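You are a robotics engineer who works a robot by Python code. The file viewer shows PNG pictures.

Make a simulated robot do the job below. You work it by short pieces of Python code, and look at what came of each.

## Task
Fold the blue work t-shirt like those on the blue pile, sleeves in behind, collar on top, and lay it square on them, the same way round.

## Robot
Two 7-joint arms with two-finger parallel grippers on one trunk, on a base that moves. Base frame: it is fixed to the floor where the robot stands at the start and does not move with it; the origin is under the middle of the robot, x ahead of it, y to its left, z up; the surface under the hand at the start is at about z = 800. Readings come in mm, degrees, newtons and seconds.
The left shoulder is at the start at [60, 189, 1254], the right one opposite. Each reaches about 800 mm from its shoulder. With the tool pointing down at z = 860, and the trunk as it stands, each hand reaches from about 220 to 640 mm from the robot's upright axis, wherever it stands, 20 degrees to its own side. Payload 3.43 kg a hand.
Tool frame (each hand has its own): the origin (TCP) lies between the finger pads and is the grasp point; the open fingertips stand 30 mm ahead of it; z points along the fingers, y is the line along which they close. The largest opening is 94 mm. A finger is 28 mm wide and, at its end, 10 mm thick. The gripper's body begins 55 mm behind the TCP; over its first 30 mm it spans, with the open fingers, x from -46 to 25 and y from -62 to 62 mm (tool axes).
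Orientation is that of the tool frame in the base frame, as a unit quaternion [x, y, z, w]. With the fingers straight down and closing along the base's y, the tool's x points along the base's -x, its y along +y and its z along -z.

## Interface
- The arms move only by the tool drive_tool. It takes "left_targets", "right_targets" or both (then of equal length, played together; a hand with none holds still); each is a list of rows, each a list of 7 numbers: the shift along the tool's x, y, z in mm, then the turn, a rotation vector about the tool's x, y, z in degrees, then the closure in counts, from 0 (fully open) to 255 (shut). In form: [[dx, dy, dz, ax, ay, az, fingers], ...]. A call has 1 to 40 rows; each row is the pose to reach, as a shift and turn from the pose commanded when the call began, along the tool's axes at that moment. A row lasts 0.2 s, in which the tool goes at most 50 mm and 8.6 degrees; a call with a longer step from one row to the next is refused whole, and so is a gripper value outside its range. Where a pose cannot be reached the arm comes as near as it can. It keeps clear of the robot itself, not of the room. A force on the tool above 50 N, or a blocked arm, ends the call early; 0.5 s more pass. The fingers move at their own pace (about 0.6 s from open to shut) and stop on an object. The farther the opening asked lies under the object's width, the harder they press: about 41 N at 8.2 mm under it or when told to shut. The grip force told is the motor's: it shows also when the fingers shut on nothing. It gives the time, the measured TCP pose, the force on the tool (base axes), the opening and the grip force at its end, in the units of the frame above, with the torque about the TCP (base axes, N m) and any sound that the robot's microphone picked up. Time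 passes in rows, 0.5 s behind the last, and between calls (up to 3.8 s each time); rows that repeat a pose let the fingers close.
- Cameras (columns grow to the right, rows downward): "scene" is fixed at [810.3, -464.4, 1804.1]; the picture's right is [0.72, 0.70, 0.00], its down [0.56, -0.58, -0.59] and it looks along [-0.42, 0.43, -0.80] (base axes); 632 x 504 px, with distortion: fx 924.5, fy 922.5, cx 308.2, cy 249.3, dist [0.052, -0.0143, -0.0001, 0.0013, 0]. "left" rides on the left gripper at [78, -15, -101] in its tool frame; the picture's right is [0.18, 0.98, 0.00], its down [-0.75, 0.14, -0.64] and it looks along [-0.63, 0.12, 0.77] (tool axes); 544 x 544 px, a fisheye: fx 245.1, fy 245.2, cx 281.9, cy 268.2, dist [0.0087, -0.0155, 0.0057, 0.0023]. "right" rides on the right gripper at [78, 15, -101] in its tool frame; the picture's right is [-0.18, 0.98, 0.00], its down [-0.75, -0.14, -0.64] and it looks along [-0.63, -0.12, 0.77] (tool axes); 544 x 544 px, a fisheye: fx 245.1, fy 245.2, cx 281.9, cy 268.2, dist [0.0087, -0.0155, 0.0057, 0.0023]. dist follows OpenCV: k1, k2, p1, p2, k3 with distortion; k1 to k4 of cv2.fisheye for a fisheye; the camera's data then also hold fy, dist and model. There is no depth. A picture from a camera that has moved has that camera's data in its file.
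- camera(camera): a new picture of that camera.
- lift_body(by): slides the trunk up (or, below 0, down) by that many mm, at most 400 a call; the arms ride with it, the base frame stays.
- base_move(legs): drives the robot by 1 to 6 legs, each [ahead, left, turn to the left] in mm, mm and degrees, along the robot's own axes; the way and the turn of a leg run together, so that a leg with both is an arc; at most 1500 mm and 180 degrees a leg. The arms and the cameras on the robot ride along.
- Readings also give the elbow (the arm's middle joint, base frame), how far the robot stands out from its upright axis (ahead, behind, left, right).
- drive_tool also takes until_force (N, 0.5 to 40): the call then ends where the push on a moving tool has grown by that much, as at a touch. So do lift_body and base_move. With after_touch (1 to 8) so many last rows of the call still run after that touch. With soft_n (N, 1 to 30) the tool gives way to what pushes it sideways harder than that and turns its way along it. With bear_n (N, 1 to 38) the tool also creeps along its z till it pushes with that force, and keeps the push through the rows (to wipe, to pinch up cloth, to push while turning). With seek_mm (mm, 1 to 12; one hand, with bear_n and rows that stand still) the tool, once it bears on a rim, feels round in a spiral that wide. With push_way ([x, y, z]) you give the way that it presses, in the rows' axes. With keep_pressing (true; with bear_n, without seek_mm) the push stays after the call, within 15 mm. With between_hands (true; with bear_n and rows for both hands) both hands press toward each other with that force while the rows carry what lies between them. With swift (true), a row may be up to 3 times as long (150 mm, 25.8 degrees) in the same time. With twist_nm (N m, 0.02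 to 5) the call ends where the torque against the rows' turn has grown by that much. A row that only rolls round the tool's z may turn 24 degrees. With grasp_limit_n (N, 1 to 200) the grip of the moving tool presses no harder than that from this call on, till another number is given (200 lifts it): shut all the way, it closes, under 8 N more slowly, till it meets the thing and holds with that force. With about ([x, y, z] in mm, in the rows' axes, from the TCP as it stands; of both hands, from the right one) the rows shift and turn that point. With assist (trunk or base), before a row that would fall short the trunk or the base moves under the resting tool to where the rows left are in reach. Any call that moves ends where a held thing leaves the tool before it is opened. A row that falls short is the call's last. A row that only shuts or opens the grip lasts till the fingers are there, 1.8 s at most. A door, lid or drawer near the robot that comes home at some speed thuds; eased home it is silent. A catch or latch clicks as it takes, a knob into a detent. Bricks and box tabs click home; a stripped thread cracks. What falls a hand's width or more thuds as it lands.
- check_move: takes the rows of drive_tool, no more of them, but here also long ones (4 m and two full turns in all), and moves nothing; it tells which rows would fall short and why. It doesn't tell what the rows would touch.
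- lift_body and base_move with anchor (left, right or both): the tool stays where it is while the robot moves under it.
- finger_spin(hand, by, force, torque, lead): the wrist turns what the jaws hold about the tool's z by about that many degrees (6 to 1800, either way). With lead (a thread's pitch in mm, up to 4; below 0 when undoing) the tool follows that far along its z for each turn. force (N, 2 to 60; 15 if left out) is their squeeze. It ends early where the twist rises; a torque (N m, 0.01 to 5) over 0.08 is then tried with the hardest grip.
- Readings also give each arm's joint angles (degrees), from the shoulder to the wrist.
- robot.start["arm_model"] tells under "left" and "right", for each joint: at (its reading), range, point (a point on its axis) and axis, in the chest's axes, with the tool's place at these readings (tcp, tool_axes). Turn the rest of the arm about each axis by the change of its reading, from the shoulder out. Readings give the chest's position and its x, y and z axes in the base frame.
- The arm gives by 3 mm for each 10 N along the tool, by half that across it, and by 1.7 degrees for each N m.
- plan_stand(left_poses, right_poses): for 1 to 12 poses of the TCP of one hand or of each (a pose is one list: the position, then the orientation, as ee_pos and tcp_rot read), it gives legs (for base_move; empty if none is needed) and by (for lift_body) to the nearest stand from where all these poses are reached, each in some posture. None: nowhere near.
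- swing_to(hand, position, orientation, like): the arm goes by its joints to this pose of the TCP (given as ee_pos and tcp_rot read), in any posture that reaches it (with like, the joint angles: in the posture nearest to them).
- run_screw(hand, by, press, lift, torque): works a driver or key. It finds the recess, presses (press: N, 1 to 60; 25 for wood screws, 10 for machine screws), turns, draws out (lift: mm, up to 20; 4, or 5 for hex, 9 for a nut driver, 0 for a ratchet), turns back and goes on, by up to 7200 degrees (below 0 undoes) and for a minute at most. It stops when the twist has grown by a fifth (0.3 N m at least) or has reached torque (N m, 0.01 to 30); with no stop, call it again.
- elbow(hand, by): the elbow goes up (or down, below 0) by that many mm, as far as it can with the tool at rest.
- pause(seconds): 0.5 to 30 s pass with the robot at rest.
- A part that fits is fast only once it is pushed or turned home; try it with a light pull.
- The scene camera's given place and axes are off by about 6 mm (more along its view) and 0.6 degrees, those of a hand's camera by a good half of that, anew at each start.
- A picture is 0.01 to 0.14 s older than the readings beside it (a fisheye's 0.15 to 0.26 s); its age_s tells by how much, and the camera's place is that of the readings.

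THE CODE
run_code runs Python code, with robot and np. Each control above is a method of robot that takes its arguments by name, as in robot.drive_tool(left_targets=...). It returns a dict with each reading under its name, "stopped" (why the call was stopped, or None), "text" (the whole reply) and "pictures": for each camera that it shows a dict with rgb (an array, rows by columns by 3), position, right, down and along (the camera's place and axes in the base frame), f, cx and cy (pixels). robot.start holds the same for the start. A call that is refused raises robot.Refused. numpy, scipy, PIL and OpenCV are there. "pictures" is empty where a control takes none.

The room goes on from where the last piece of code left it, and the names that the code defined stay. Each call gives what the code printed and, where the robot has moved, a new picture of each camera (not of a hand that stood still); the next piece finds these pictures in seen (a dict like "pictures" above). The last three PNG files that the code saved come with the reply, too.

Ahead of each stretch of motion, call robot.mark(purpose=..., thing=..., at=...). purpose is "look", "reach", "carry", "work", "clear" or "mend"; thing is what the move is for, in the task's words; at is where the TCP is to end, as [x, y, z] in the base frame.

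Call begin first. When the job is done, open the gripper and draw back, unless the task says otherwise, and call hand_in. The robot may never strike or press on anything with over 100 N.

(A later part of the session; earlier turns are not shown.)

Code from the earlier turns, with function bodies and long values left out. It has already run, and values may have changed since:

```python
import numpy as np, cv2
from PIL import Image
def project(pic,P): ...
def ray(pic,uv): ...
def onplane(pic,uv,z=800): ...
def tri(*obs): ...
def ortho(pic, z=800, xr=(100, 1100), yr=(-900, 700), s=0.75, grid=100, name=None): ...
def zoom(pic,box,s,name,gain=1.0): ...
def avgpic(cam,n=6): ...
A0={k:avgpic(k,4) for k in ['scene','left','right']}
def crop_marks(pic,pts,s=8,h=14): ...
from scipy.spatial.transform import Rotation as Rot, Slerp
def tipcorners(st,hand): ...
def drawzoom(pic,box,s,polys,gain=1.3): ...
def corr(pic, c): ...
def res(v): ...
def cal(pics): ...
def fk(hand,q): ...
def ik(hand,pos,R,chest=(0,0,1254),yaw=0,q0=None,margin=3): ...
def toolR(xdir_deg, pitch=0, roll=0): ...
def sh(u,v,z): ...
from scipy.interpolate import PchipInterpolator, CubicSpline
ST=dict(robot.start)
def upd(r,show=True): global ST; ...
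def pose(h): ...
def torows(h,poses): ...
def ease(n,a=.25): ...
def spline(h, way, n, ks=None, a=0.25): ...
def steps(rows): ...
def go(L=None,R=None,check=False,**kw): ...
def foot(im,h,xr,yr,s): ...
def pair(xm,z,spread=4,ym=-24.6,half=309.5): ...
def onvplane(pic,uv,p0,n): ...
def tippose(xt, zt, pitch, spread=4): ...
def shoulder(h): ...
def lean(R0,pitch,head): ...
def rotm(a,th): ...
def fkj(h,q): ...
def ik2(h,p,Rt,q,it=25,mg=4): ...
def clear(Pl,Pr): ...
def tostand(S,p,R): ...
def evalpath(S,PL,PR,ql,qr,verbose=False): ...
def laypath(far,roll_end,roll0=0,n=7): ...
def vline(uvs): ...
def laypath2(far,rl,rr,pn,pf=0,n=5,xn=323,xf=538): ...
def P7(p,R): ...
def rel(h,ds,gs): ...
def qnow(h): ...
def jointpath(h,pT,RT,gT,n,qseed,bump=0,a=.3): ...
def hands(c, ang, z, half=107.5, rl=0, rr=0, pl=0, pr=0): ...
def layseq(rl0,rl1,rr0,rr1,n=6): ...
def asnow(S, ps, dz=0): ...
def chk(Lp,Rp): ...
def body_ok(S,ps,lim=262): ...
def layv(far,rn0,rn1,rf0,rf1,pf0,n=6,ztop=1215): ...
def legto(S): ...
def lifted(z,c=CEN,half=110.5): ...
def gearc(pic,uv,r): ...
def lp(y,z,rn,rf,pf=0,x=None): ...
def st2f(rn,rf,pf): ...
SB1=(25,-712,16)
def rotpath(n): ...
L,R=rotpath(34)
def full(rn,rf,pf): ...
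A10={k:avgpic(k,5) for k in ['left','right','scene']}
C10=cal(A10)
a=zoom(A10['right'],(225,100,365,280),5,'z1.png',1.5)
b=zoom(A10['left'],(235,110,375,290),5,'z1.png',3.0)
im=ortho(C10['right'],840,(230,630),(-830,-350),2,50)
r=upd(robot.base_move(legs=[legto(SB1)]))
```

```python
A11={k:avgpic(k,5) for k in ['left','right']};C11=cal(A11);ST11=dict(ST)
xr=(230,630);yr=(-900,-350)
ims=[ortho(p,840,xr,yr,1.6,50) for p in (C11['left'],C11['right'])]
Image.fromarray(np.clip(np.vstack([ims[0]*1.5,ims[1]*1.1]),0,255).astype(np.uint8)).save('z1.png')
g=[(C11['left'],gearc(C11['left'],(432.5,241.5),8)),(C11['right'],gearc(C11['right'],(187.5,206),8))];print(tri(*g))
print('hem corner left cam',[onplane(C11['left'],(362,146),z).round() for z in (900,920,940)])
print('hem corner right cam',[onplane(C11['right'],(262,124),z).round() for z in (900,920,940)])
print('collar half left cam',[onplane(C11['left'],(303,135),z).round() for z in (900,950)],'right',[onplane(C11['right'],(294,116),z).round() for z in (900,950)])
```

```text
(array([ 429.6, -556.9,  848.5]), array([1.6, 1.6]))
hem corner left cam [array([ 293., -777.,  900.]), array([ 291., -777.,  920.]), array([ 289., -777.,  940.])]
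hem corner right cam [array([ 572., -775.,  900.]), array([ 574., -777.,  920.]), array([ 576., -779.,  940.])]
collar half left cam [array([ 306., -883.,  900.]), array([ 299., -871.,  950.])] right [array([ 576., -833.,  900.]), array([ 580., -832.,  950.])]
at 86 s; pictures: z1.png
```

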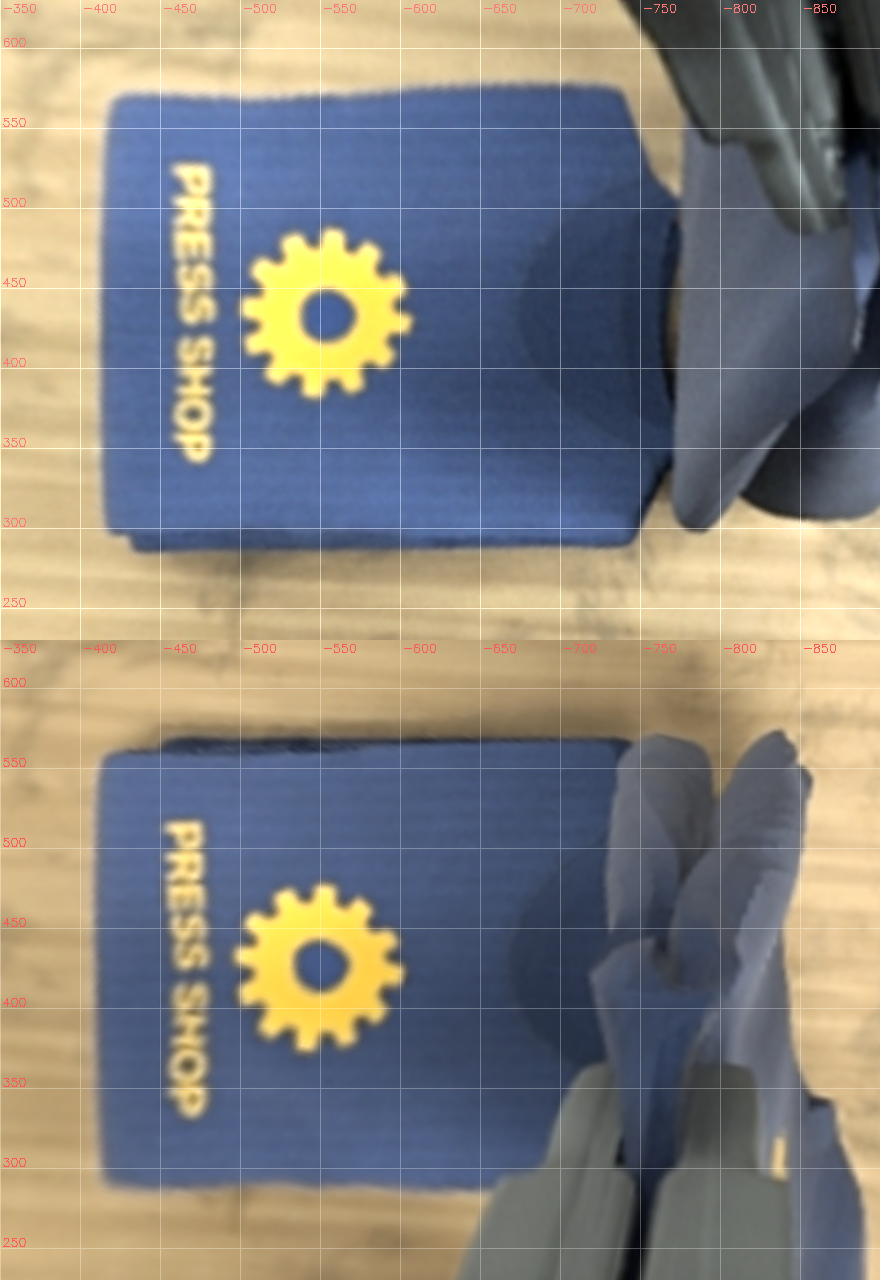

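```python
HALF=107.5;PX=428.8;PA=180.5
def lp(y,z,rn,rf,pf=0): return hands((PX-(y+580)*0.009,y),PA,z,HALF,rl=rn,rr=rf,pr=pf)
def laycurve(tab,n,a=.2):
    T=np.array(tab,float);d=np.r_[0,np.cumsum(np.hypot(np.diff(T[:,0]),np.diff(T[:,1])))];f=PchipInterpolator(d/d[-1],T)
    ss=ease(n,a);P=[lp(*f(s)) for s in ss];P0=lp(*T[0]);out=[]
    for i,h in enumerate(('left','right')):
        p0,R0=pose(h);dp=p0-P0[i][0];dr=Rot.from_matrix(R0@P0[i][1].T).as_rotvec()
        ws=np.clip(1-ss/.25,0,1)
        out.append([(q[i][0]+w*dp,Rot.from_rotvec(w*dr).as_matrix()@q[i][1],255) for q,w in zip(P,ws)])
    return out
tab=[(-804,1222,20,0,0),(-801,1168,20,0,0),(-786,1139,20,0,0),(-735,1120,20,0,0),(-688,1092,20,0,1),(-618,1030,22,1,3),(-590,1003,25,2,4)]
L,R=laycurve(tab,32)
r=go(L,R,check=True)
if 'every row' in r['text']:
    robot.mark(purpose='carry',thing='folded t-shirt, lay it on the blue pile',at=list(map(float,R[-1][0])))
    r=go(L,R)
```

```text
{'left_targets': (32, (np.float64(13.0), np.float64(0.8))), 'right_targets': (32, (np.float64(13.0), np.float64(0.4)))}
every row is in reach
{'left_targets': (32, (np.float64(13.0), np.float64(0.8))), 'right_targets': (32, (np.float64(13.0), np.float64(0.4)))}
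t 92.9 stopped None base [15.4, -717.2, 14.9] chest [19.0, -713.3, 1414.4]
  left [321.3, -578.1, 1029.9] F [0.4, 0.0, -0.2] open 7.1 g 33.0 q [-10.6, 24.4, 84.8, 58.8, 62.6, 28.1, -64.1]
  right [534.2, -588.3, 1032.5] F [-0.7, -0.3, -0.3] open 7.5 g 26.7 q [-22.1, 71.4, 14.7, 59.3, -7.8, 32.5, -136.9]
at 93 s; pictures: scene, right, left
```

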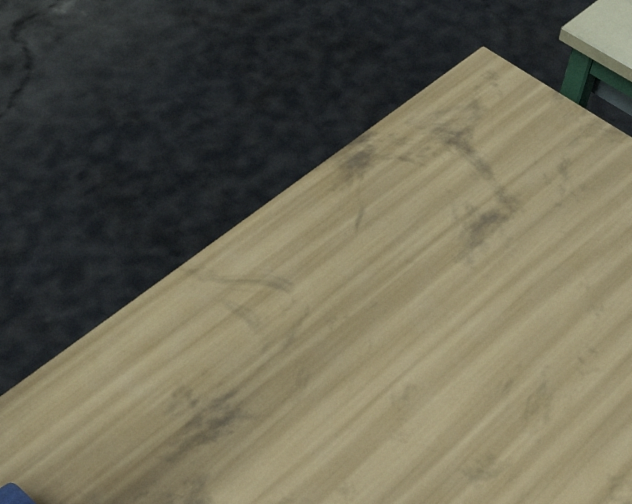

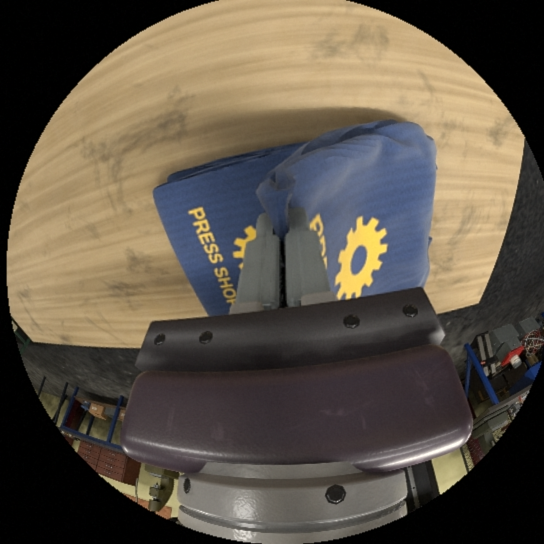

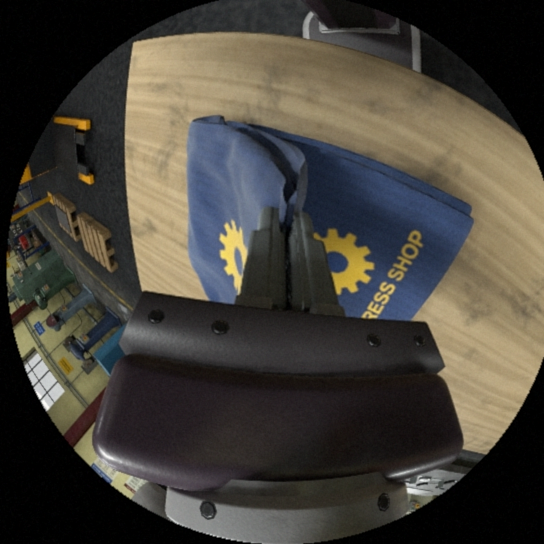

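```python
A12={k:avgpic(k,5) for k in ['left','right']};C12=cal(A12);ST12=dict(ST)
zoom(A12['right'],(230,100,460,320),5,'z1.png',1.5);zoom(A12['left'],(165,95,365,320),5,'z2.png',2.0)
xr=(230,630);yr=(-900,-350)
ims=[ortho(p,858,xr,yr,1.6,50) for p in (C12['left'],C12['right'])]
Image.fromarray(np.clip(np.vstack([ims[0]*1.6,ims[1]*1.2]),0,255).astype(np.uint8)).save('z3.png')
```

```text
at 93 s; pictures: z1.png, z2.png, z3.png
```

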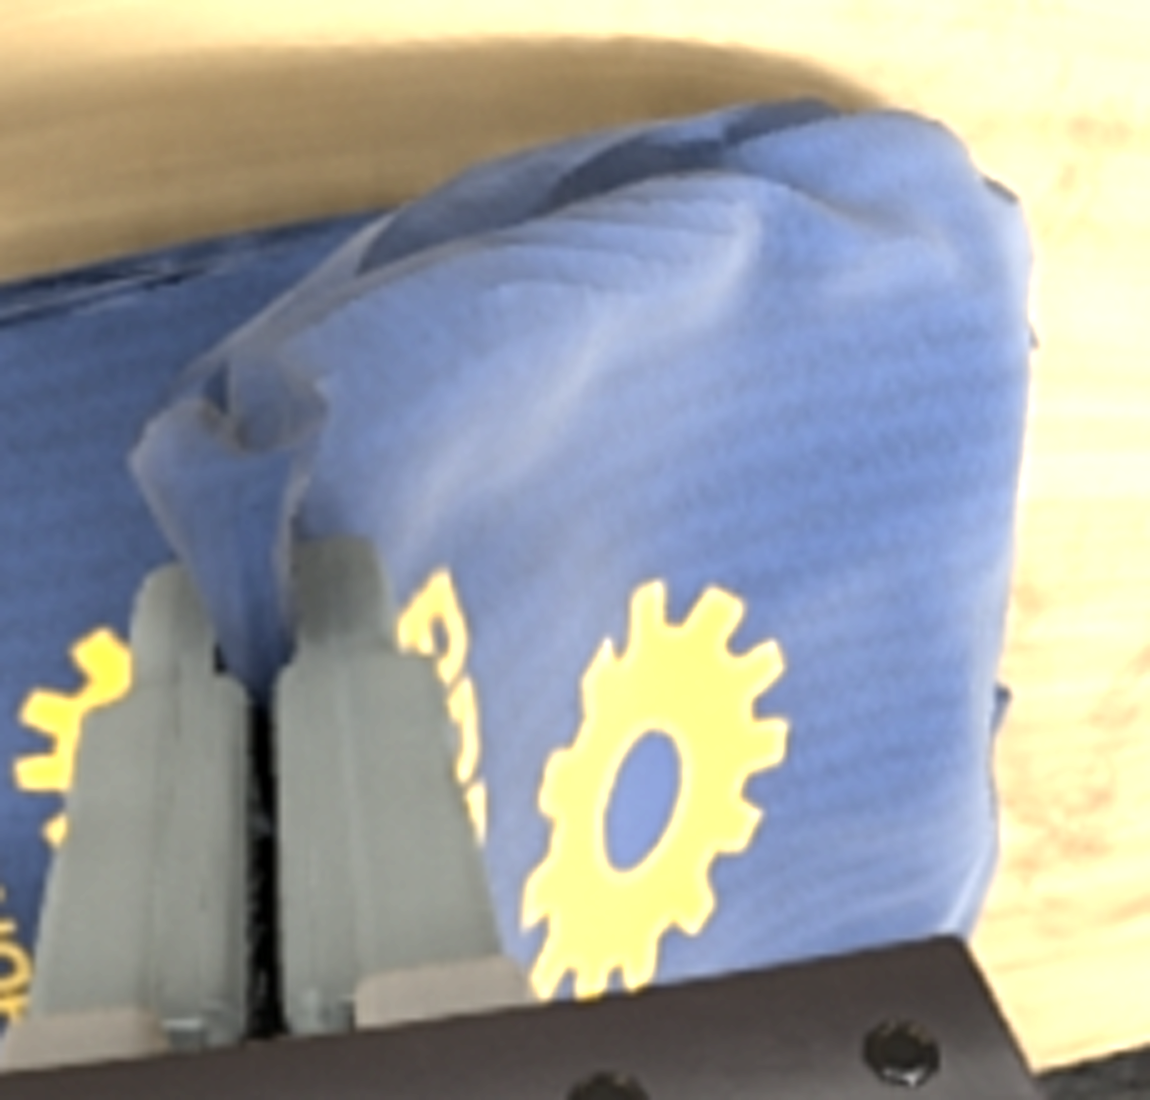

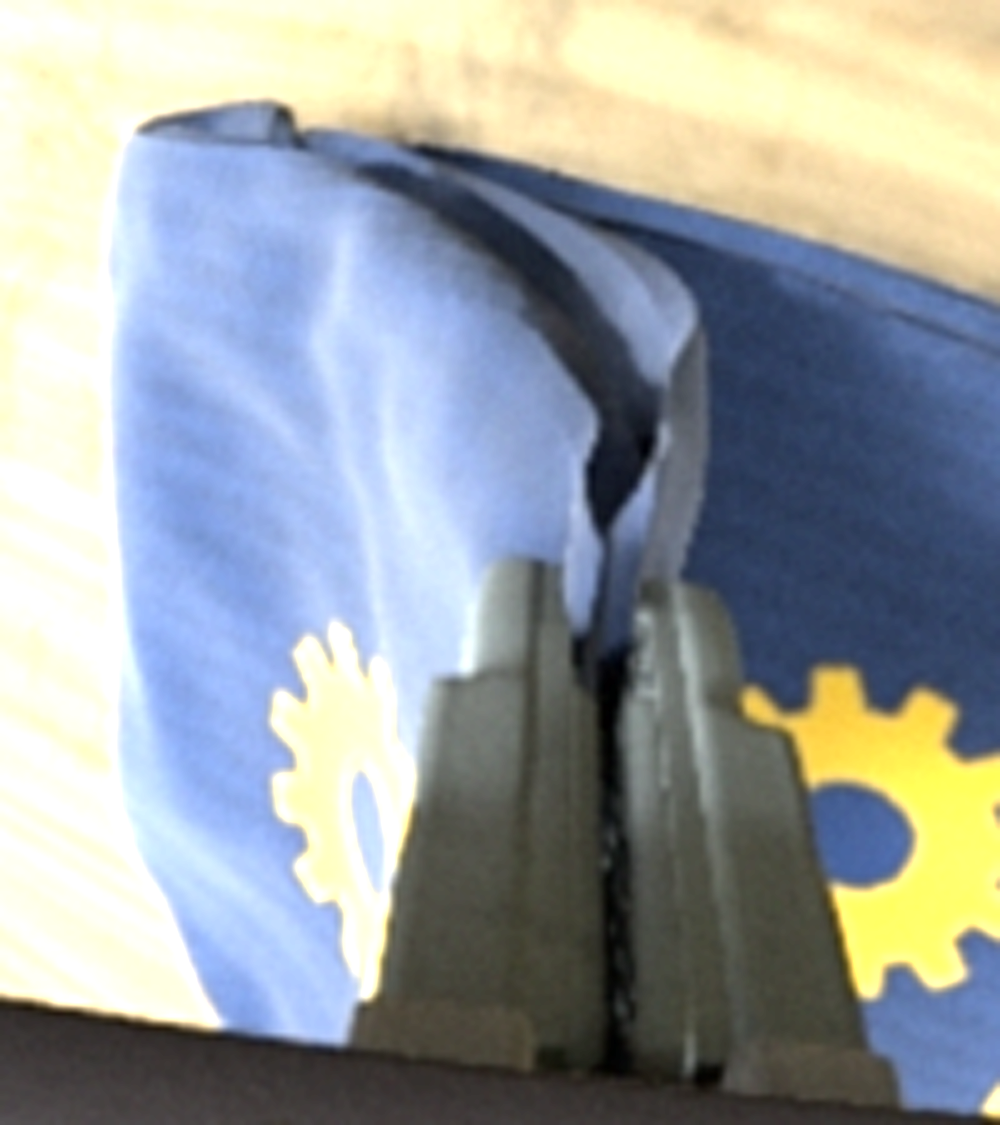

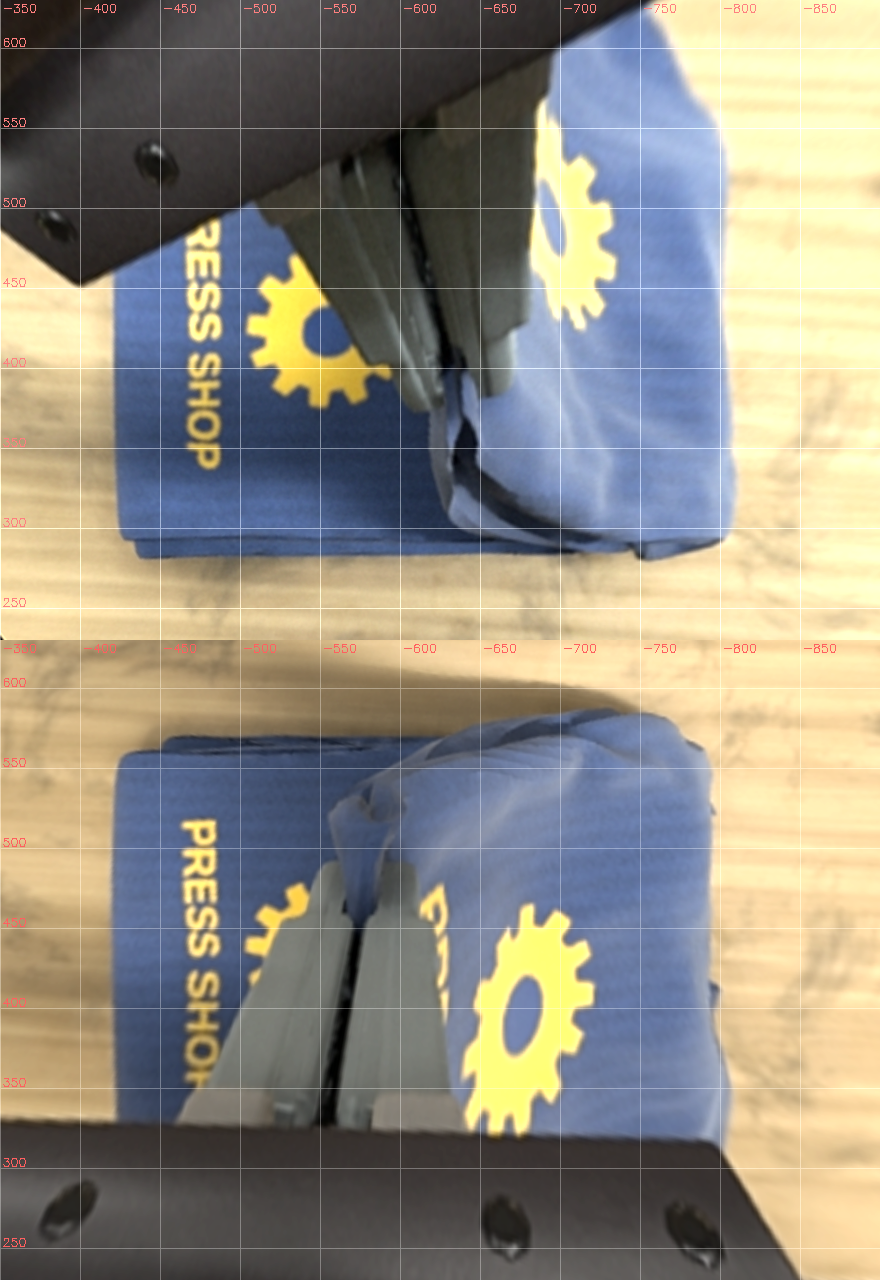

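```python
PX=426.5;SB2=(112,-585,18)
tab2=[(-590,1003,25,2,4),(-545,952,30,9,7),(-495,900,34,18,9),(-462,876,35,22,9),(-440,869,35,23,9)]
L2,R2=laycurve(tab2,16,.3)
b=ST['robot x, y, heading']
mid=[tuple(np.array(b)+(np.array(SB2)-b)*s) for s in np.linspace(.2,1,5)]
hl=(*pose('left'),255);hr=(*pose('right'),255)
def away(p,ds): return [(p[0]+np.array(d,float),p[1],150) for d in ds]
ds=[(0,20,8),(0,45,35),(0,50,70)]
print(chk([asnow(S,[hl])[0] for S in mid]+asnow(SB2,L2+away(L2[-1],ds)),[asnow(S,[hr])[0] for S in mid]+asnow(SB2,R2+away(R2[-1],ds))))
for S2 in [(125,-575,18),(125,-585,22),(135,-590,20),(110,-565,20)]:
    mid=[tuple(np.array(b)+(np.array(S2)-b)*s) for s in np.linspace(.2,1,5)]
    print(S2,chk([asnow(S,[hl])[0] for S in mid]+asnow(S2,L2+away(L2[-1],ds)),[asnow(S,[hr])[0] for S in mid]+asnow(S2,R2+away(R2[-1],ds))))
```

```text
right row 22, 23, 24 (row 22: joint 6 at its end (1 is at the shoulder); short by 8.0 mm and 0.0
(125, -575, 18) OK
(125, -585, 22) OK
(135, -590, 20) right row 23 (row 23: joint 6 at its end (1 is at the shoulder); short by 8.0 mm and 0.0
(110, -565, 20) OK
at 93 s; pictures: scene
```

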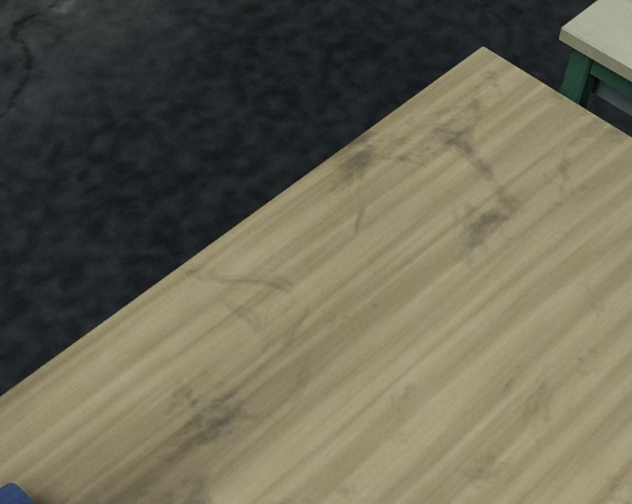

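```python
SB2=(120,-570,20)
robot.mark(purpose='carry',thing='folded t-shirt, lay it on the blue pile',at=list(map(float,R2[-1][0])))
r=upd(robot.base_move(legs=[legto(SB2)],anchor='both'))
print([l for l in r['text'].split('\n') if not l.startswith(('left_','right_'))])
L2,R2=laycurve(tab2,16,.3)
print(chk(L2+away(L2[-1],ds),R2+away(R2[-1],ds)))
```

```text
t 97.3 stopped None base [122.7, -562.3, 20.1] chest [122.1, -565.6, 1417.4]
  left [320.8, -578.5, 1030.5] F [1.1, 0.3, -0.5] open 7.1 g 33.1 q [-51.2, 14.4, 96.9, 62.1, 108.6, 22.1, -75.7]
  right [533.7, -589.7, 1033.4] F [-1.2, -0.1, -0.4] open 7.5 g 26.2 q [-6.7, 33.5, 61.0, 78.8, -42.4, 5.1, -111.2]
['clock: 97.3', 'trunk travel left (down, up): [-990.0, 0.0]', 'robot x, y, heading: [122.7, -562.3, 20.1]', 'stands out: [470.0, 260.0, 280.0, 260.0]', 'chest position: [122.1, -565.6, 1417.4]', 'chest axes: [[0.9395, 0.3426, -0.0009], [-0.3426, 0.9395, 0.0006], [0.001, -0.0002, 1.0]]']
OK
at 97 s; pictures: scene
```

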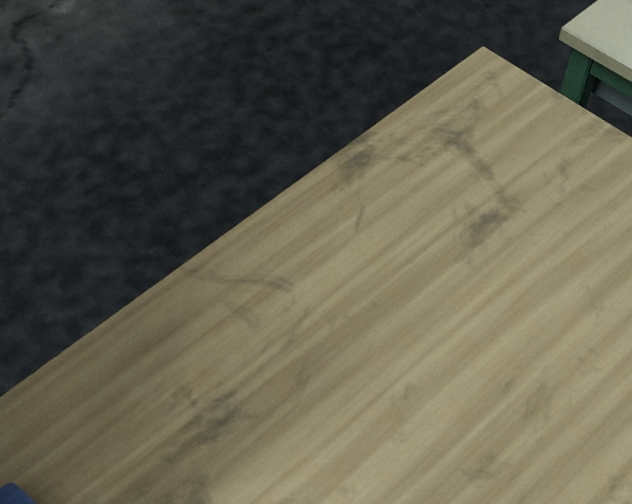

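```python
tab2=[(-590,1003,25,2,4),(-545,952,30,9,7),(-497,902,34,18,9),(-468,879,35,22,9),(-448,872,35,23,9)]
L2,R2=laycurve(tab2,17,.3)
t=chk(L2,R2);print(t)
if t=='OK': r=go(L2,R2)
```

```text
OK
{'left_targets': (17, (np.float64(15.1), np.float64(1.1))), 'right_targets': (17, (np.float64(15.6), np.float64(2.1)))}
t 101.3 stopped None base [122.6, -562.4, 20.1] chest [122.3, -564.4, 1413.8]
  left [318.2, -430.7, 896.8] F [0.0, -1.1, 1.7] open 7.1 g 32.7 q [-5.3, 65.6, 72.9, 51.7, 90.7, 33.8, -107.9]
  right [527.3, -434.8, 900.1] F [-1.0, -1.8, 1.5] open 7.5 g 26.0 q [-35.3, 89.3, 32.4, 27.9, -28.0, 47.6, -104.8]
at 101 s; pictures: scene, right, left
```

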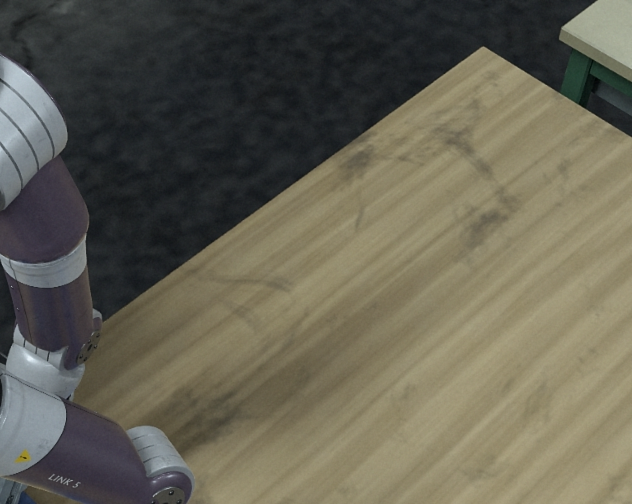

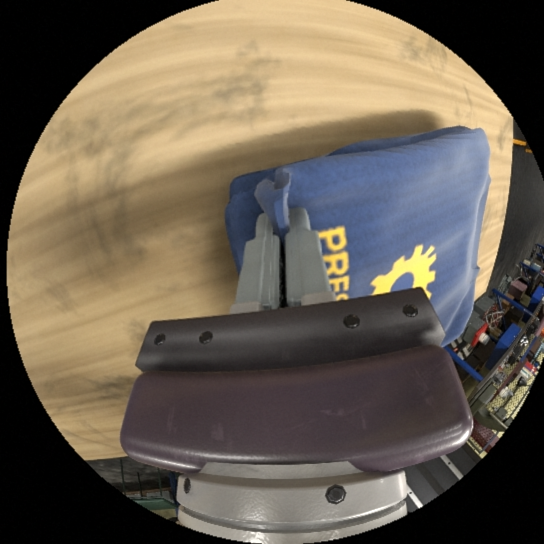

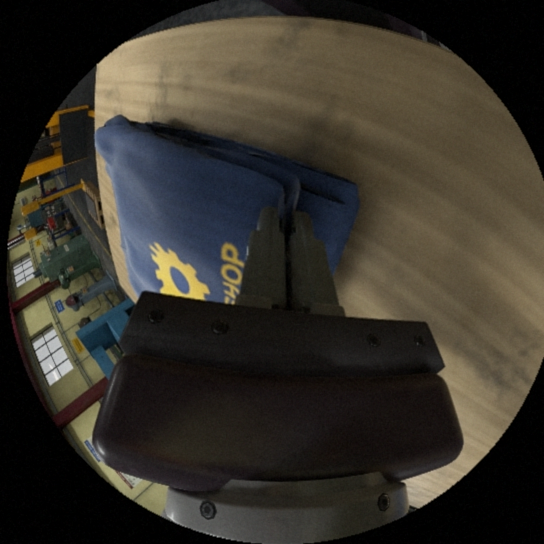

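```python
A13={k:avgpic(k,6) for k in ['left','right']};C13=cal(A13);ST13=dict(ST)
zoom(A13['right'],(210,110,510,360),4,'z1.png',1.4);zoom(A13['left'],(80,100,380,320),4,'z2.png',2.4)
xr=(230,630);yr=(-900,-350)
ims=[ortho(p,868,xr,yr,1.6,50) for p in (C13['left'],C13['right'])]
Image.fromarray(np.clip(np.vstack([ims[0]*2.,ims[1]*1.2]),0,255).astype(np.uint8)).save('z3.png')
print(C13['left']['position'],C13['right']['position'])
```

```text
[ 241.23903017 -386.70371133  987.60328477] [ 589.00572453 -401.38138912 1010.77601815]
at 101 s; pictures: z1.png, z2.png, z3.png
```

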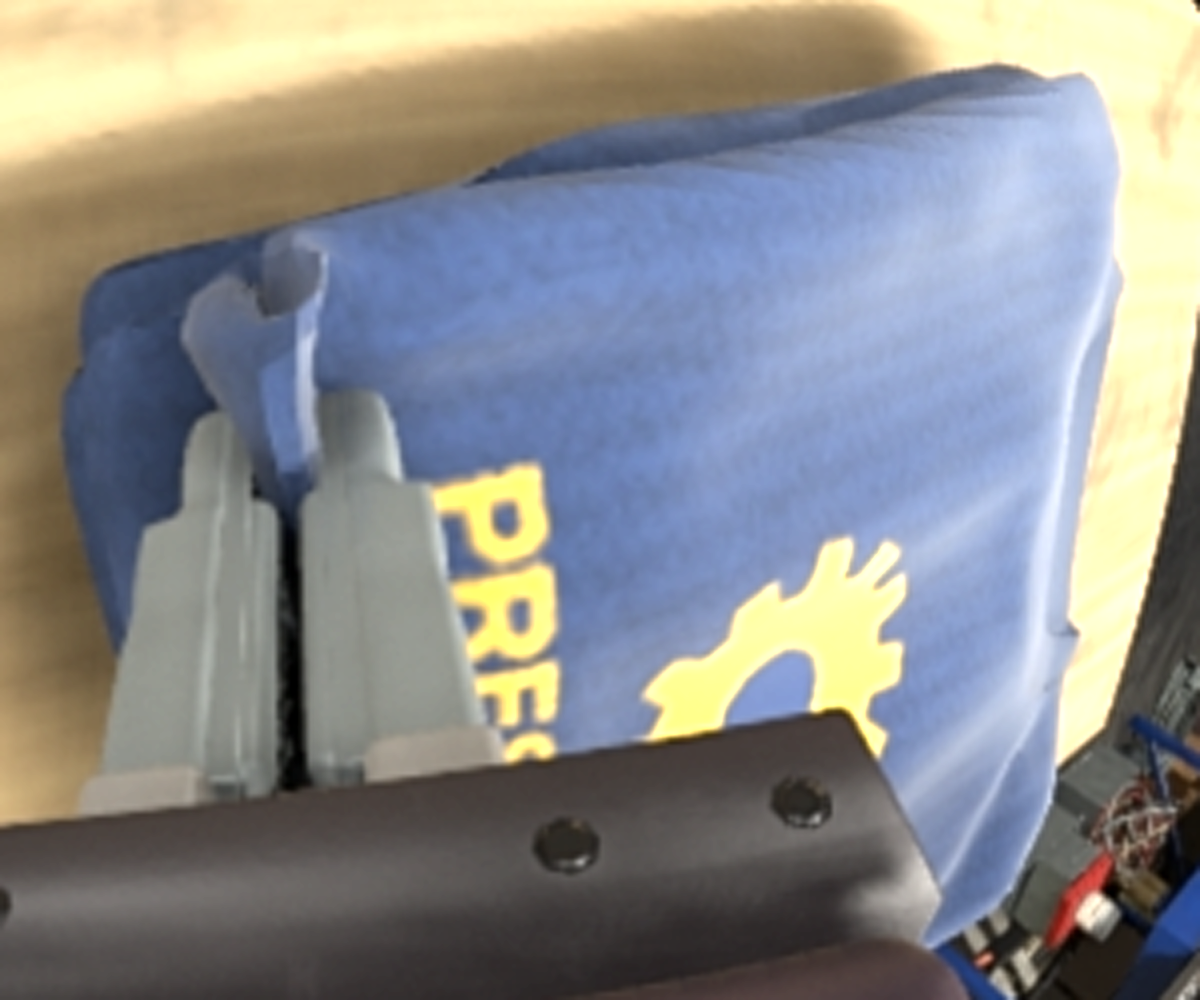

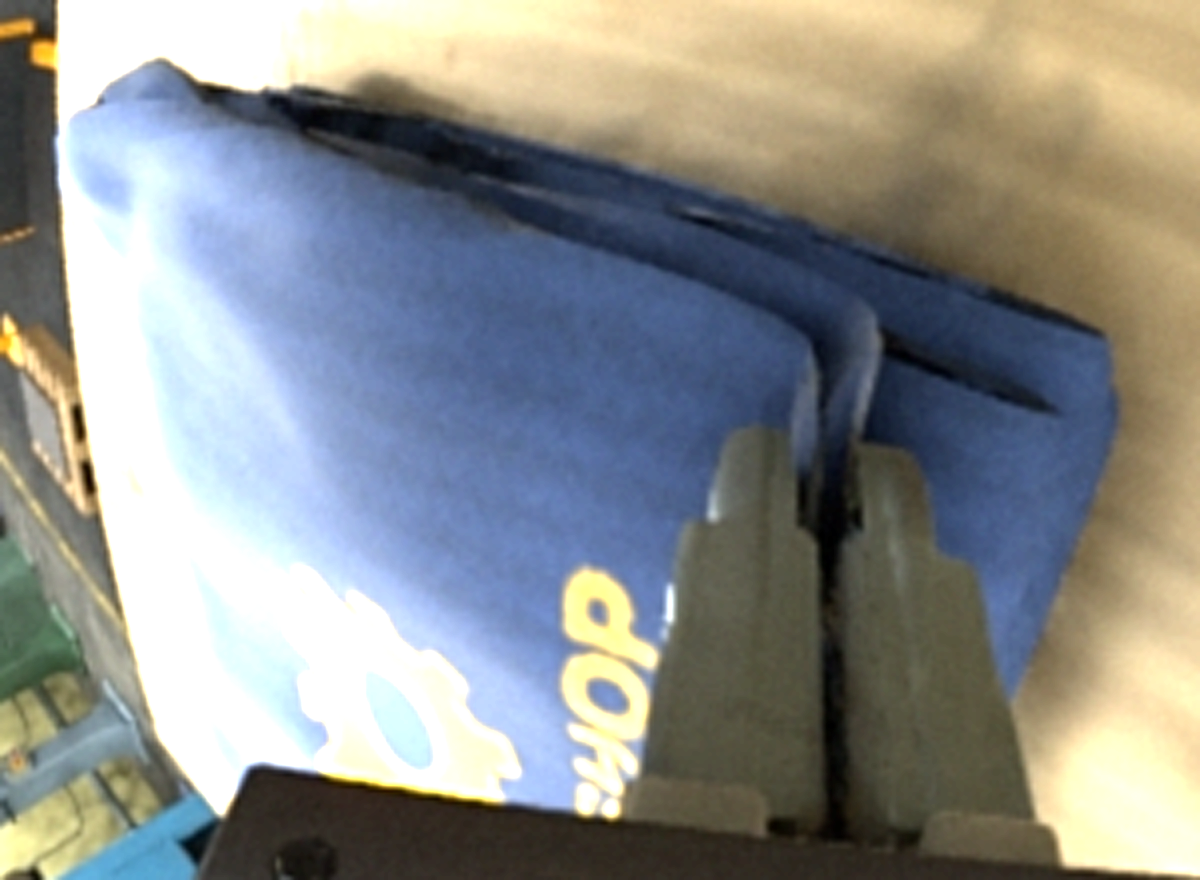

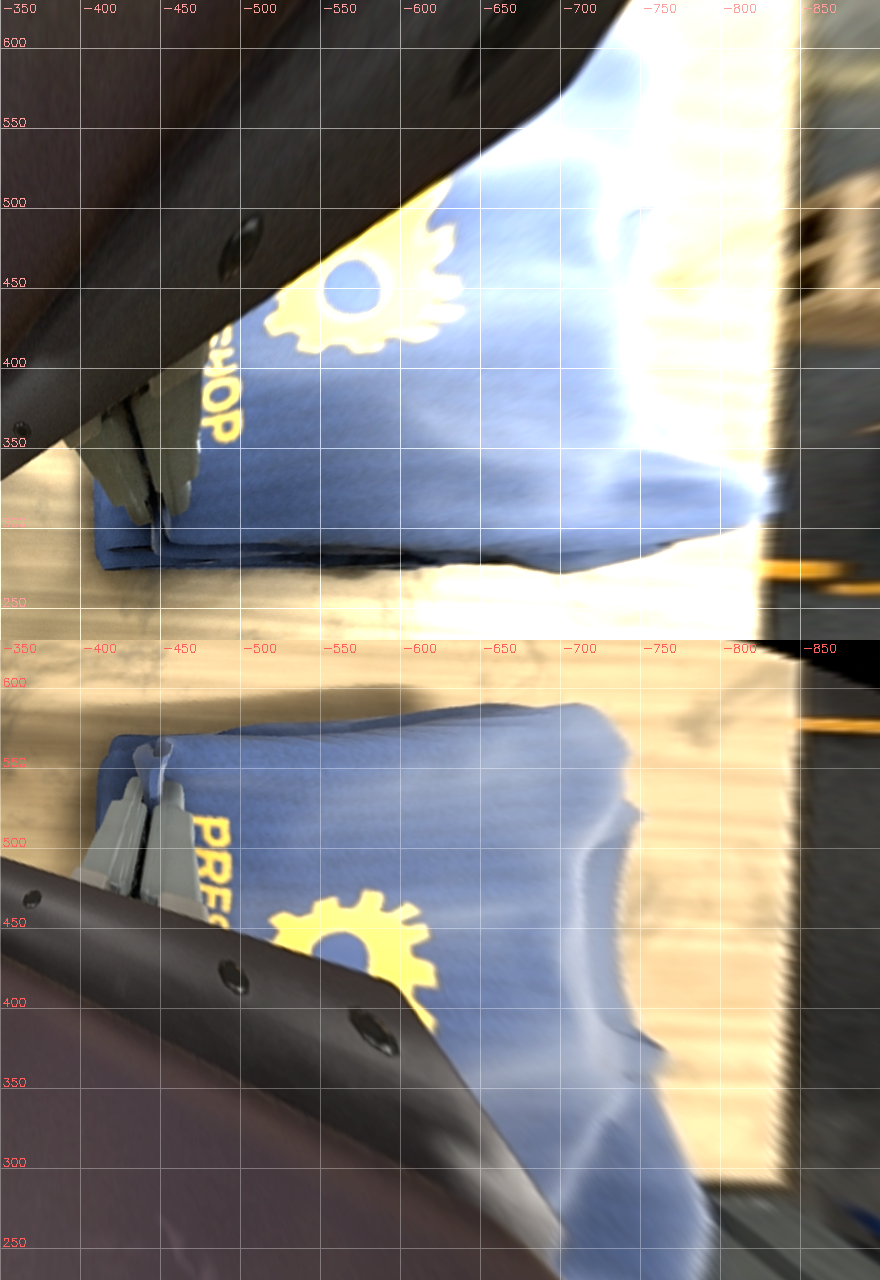

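```python
ds=[(0,3,0),(0,6,0),(0,12,1),(0,24,3),(0,38,8),(0,50,20),(0,57,38)]
gs=[255,200,150,140,130,120,110]
La=rel('left',ds,gs);Ra=rel('right',ds,gs)
def cont(a,pT,RT,n,g,v0):
    # go on smoothly from the last pose, with its speed
    p0,R0,g0=a[-1];out=[];sl=Slerp([0,1],Rot.from_matrix([R0,RT]))
    for i in range(1,n+1):
        t=i/n;h00=2*t**3-3*t*t+1;h10=t**3-2*t*t+t;h01=1-h00
        out.append((h00*p0+h10*n*np.array(v0,float)+h01*np.array(pT,float),sl(h01).as_matrix(),g0+(g-g0)*t))
    return a+out
L=cont(La,(365,-330,1075),toolR(180,0,-10),11,0,(0,3,22));R=cont(Ra,(525,-600,1090),toolR(-5,0,0),11,0,(0,0,22))
t=chk(L,R);print(t,steps(torows('left',L)),steps(torows('right',R)))
if t=='OK':
    robot.mark(purpose='clear',thing='folded t-shirt on the blue pile',at=[525,-600,1090])
    r=go(L,R)
```

```text
OK (np.float64(21.8), np.float64(3.4)) (np.float64(33.8), np.float64(3.4))
{'left_targets': (18, (np.float64(21.8), np.float64(3.4))), 'right_targets': (18, (np.float64(33.8), np.float64(3.4)))}
t 105.6 stopped None base [122.6, -562.4, 20.1] chest [122.3, -564.6, 1420.1]
  left [364.7, -330.2, 1075.1] F [-0.1, 0.0, -0.2] open 93.8 g 0.1 q [-3.9, 23.6, 60.4, 95.7, 72.2, 10.2, -88.5]
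  right [524.7, -598.6, 1090.3] F [0.3, -0.1, 0.0] open 93.8 g 0.1 q [-3.9, 44.4, 21.8, 113.2, -30.5, 0.9, -120.4]
at 106 s; pictures: scene, right, left
```

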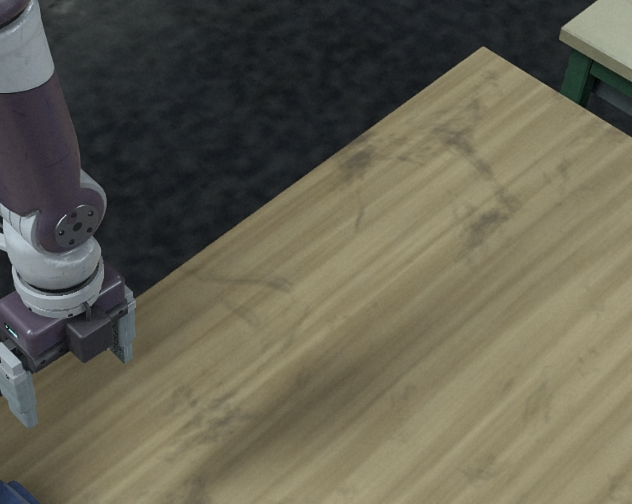

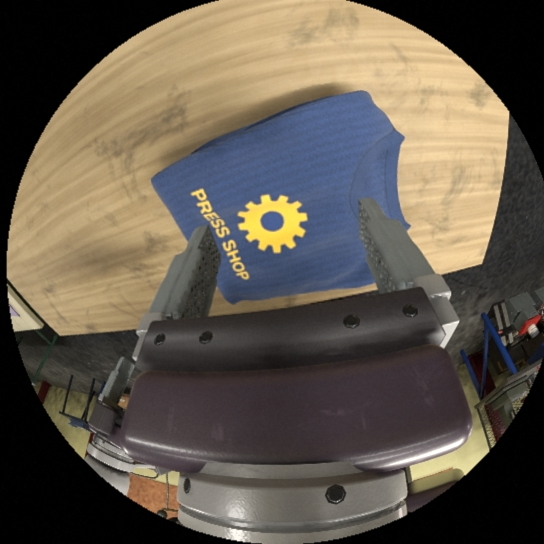

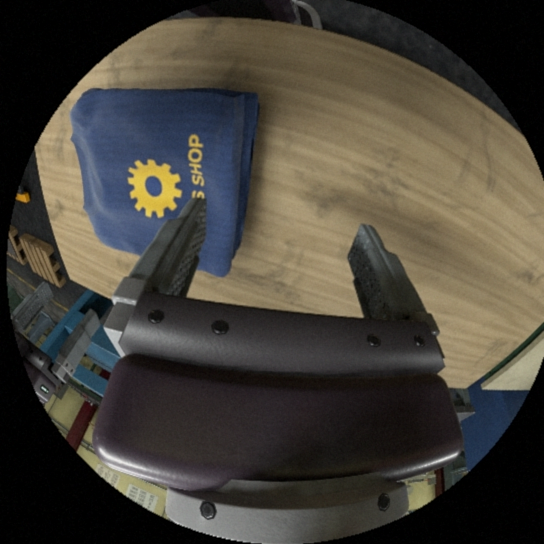

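```python
A14={k:avgpic(k,6) for k in ['left','right','scene']};C14=cal(A14);ST14=dict(ST)
g=[(C14['left'],gearc(C14['left'],(154,186.5),9)),(C14['right'],gearc(C14['right'],(272,221),11))];print('gear',tri(*g))
xr=(230,630);yr=(-850,-350);s=2
pile=np.array([(565,-412),(572,-742),(505,-775),(430,-762),(356,-775),(290,-742),(290,-414)])
ims=[]
for k,gn in(('left',1.6),('right',1.15)):
    im=np.clip(ortho(C14[k],865,xr,yr,s,50)*gn,0,255).astype(np.uint8)
    cv2.polylines(im,[np.stack([(yr[1]-pile[:,1])*s,(xr[1]-pile[:,0])*s],1).astype(np.int32)],True,(255,0,0),1);ims.append(im)
Image.fromarray(np.vstack(ims)).save('z1.png')
zoom(A14['left'],(55,70,280,290),5,'z2.png',1.8);zoom(A14['right'],(135,75,425,320),4,'z3.png',1.4)
```

```text
gear (array([ 435.2, -556.6,  874.4]), array([0.7, 0.7]))
at 106 s; pictures: z1.png, z2.png, z3.png
```

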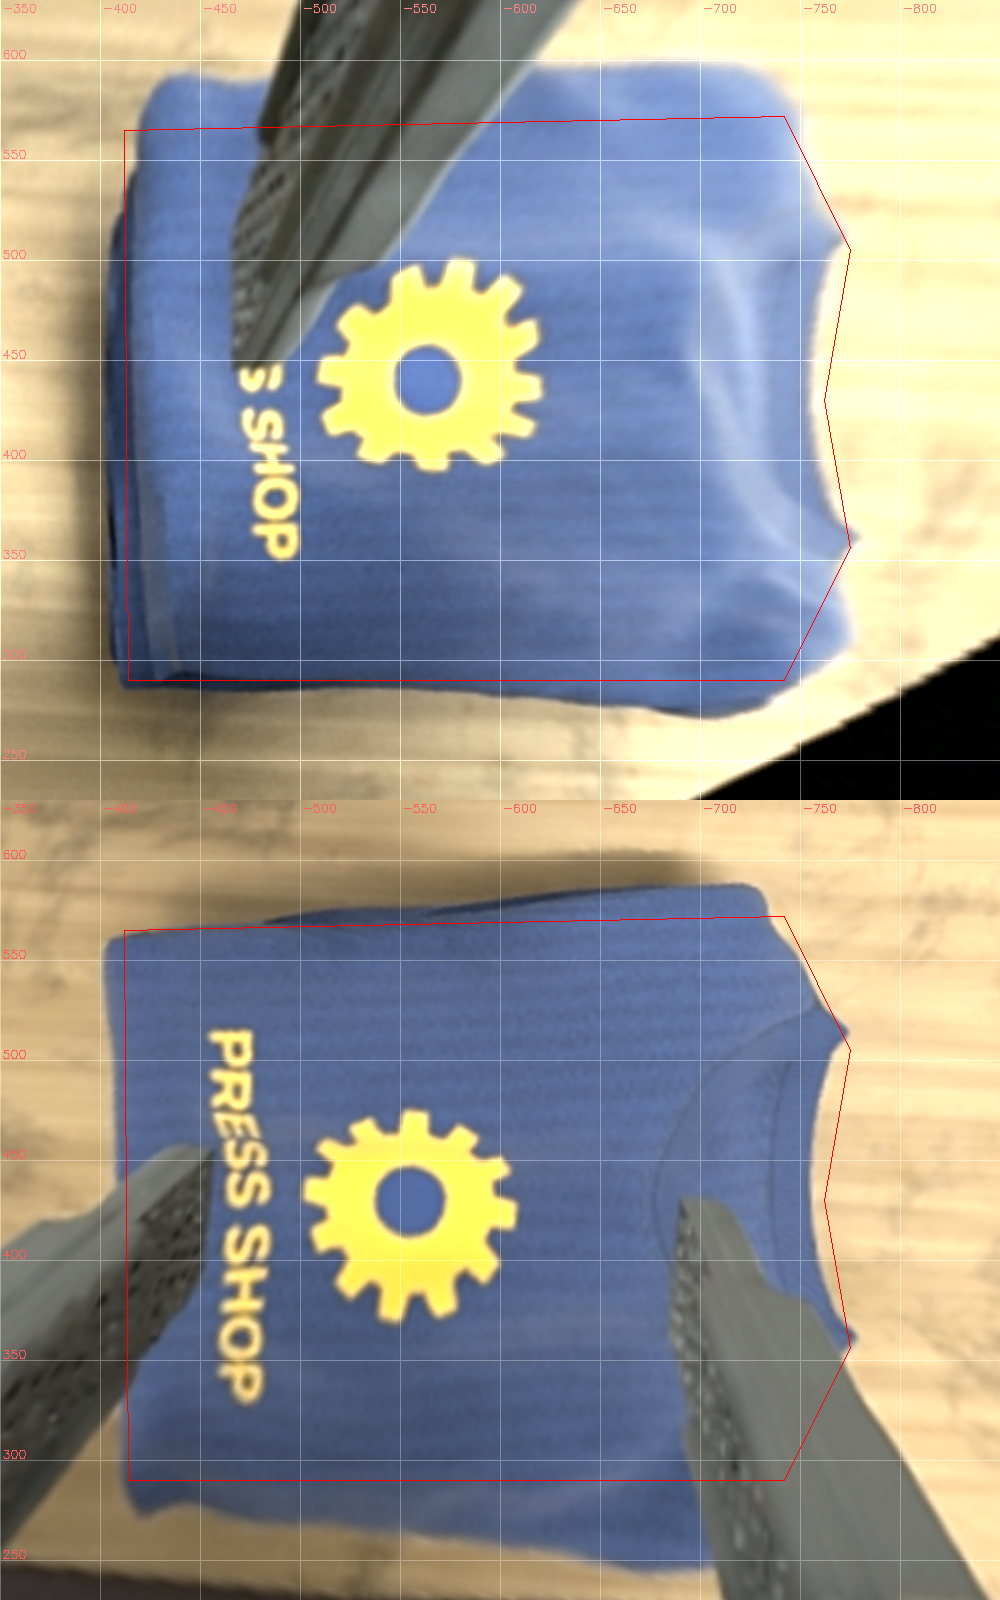

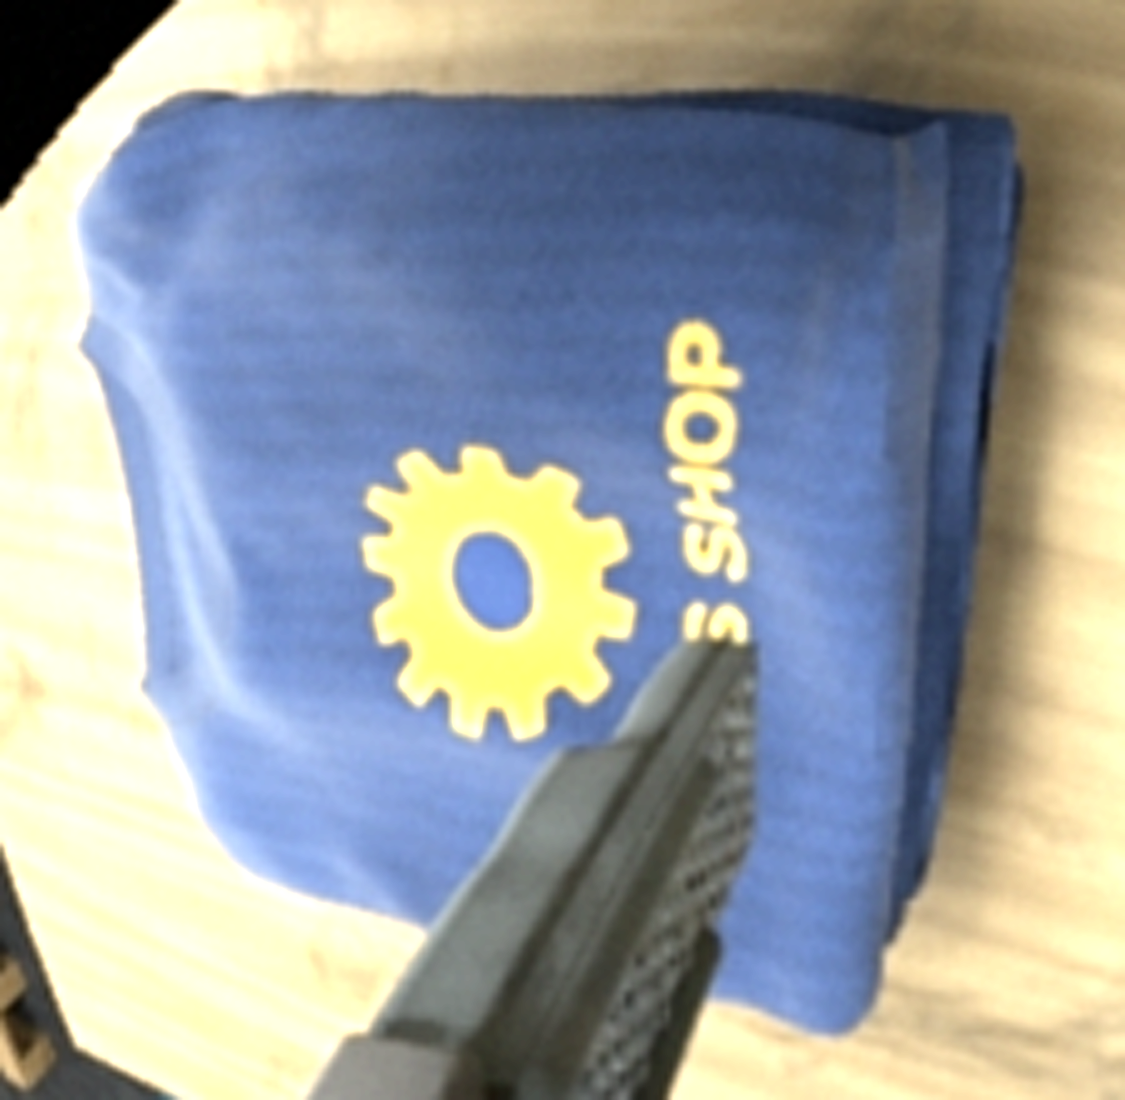

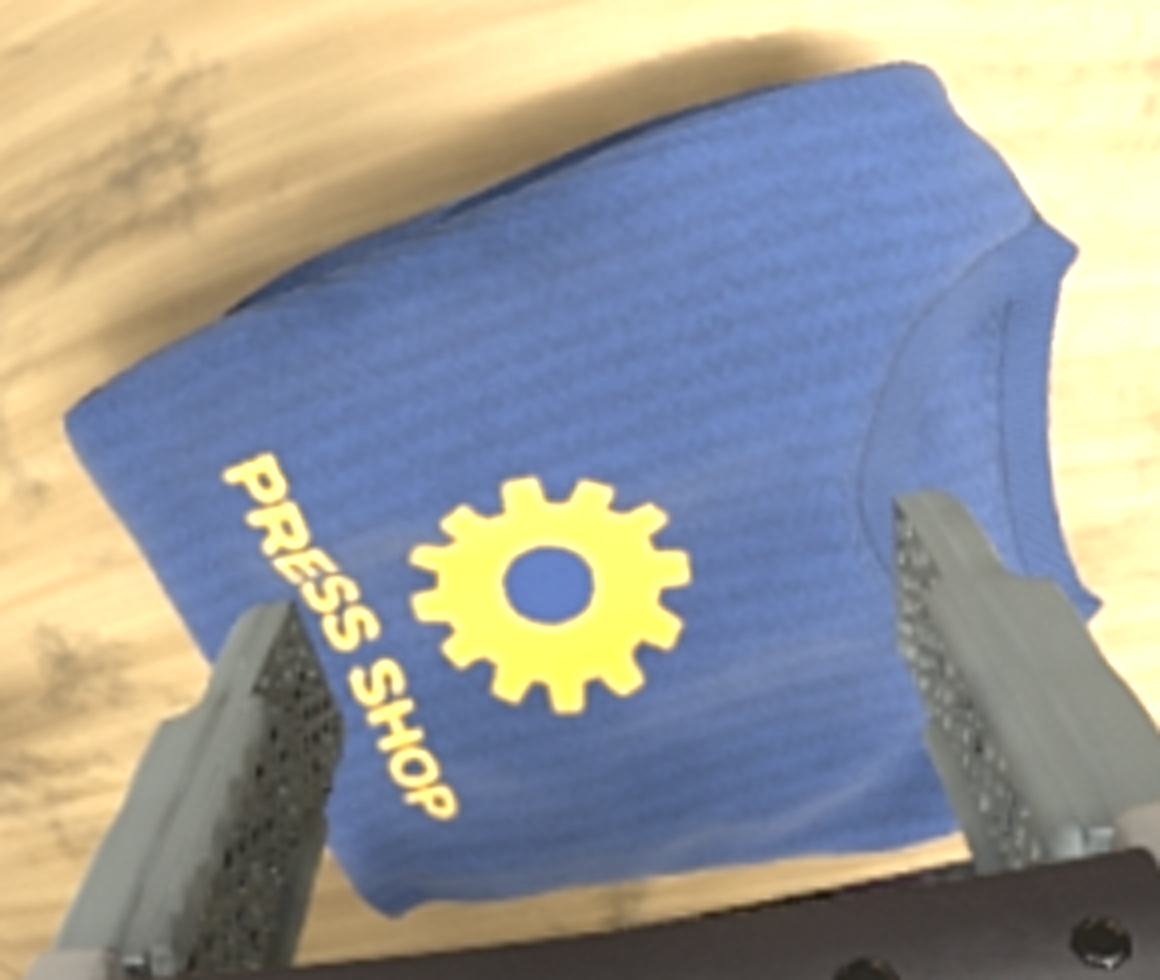

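```python
a=zoom(A0['scene'],(0,454,70,504),8,'z1.png',1.5);b=zoom(A14['scene'],(0,454,70,504),8,'z1.png',1.5)
Image.fromarray(np.hstack([a,b])).save('z1.png')
print('collar tip far',tri((C14['left'],(83.6,207.6)),(C14['right'],(404.5,137.5))))
print('collar tip near',tri((C14['left'],(71,139.4)),(C14['right'],(410.7,226))))
print('fold corner near',tri((C14['left'],(243.5,94.5)),(C14['right'],(234,304))))
print('fold corner far',tri((C14['left'],(226,276)),(C14['right'],(152,179))))
print('pile corner near, now',onplane(C14['left'],(258,93),822).round(),' before',onplane(C12['left'],(471,207),822).round())
```

```text
collar tip far (array([ 513.5, -774.5,  862.3]), array([1.4, 1.4]))
collar tip near (array([ 361.9, -777.7,  865.5]), array([1.5, 1.5]))
fold corner near (array([ 287.1, -427.5,  876.9]), array([4.2, 4.2]))
fold corner far (array([ 562.6, -419.8,  888.1]), array([2.1, 2.1]))
pile corner near, now [ 285. -422.  822.]  before [ 288. -421.  822.]
at 106 s; pictures: z1.png
```

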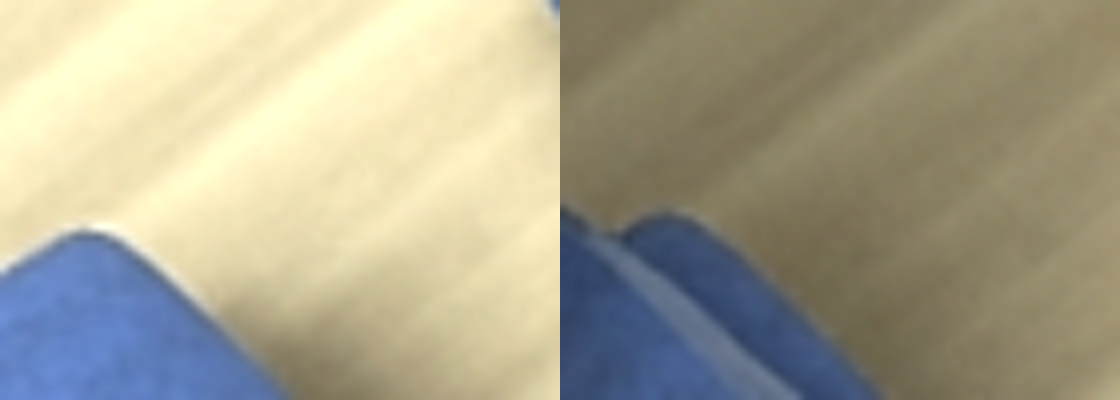

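Request:
hand_in()

```text
Handed in.
```

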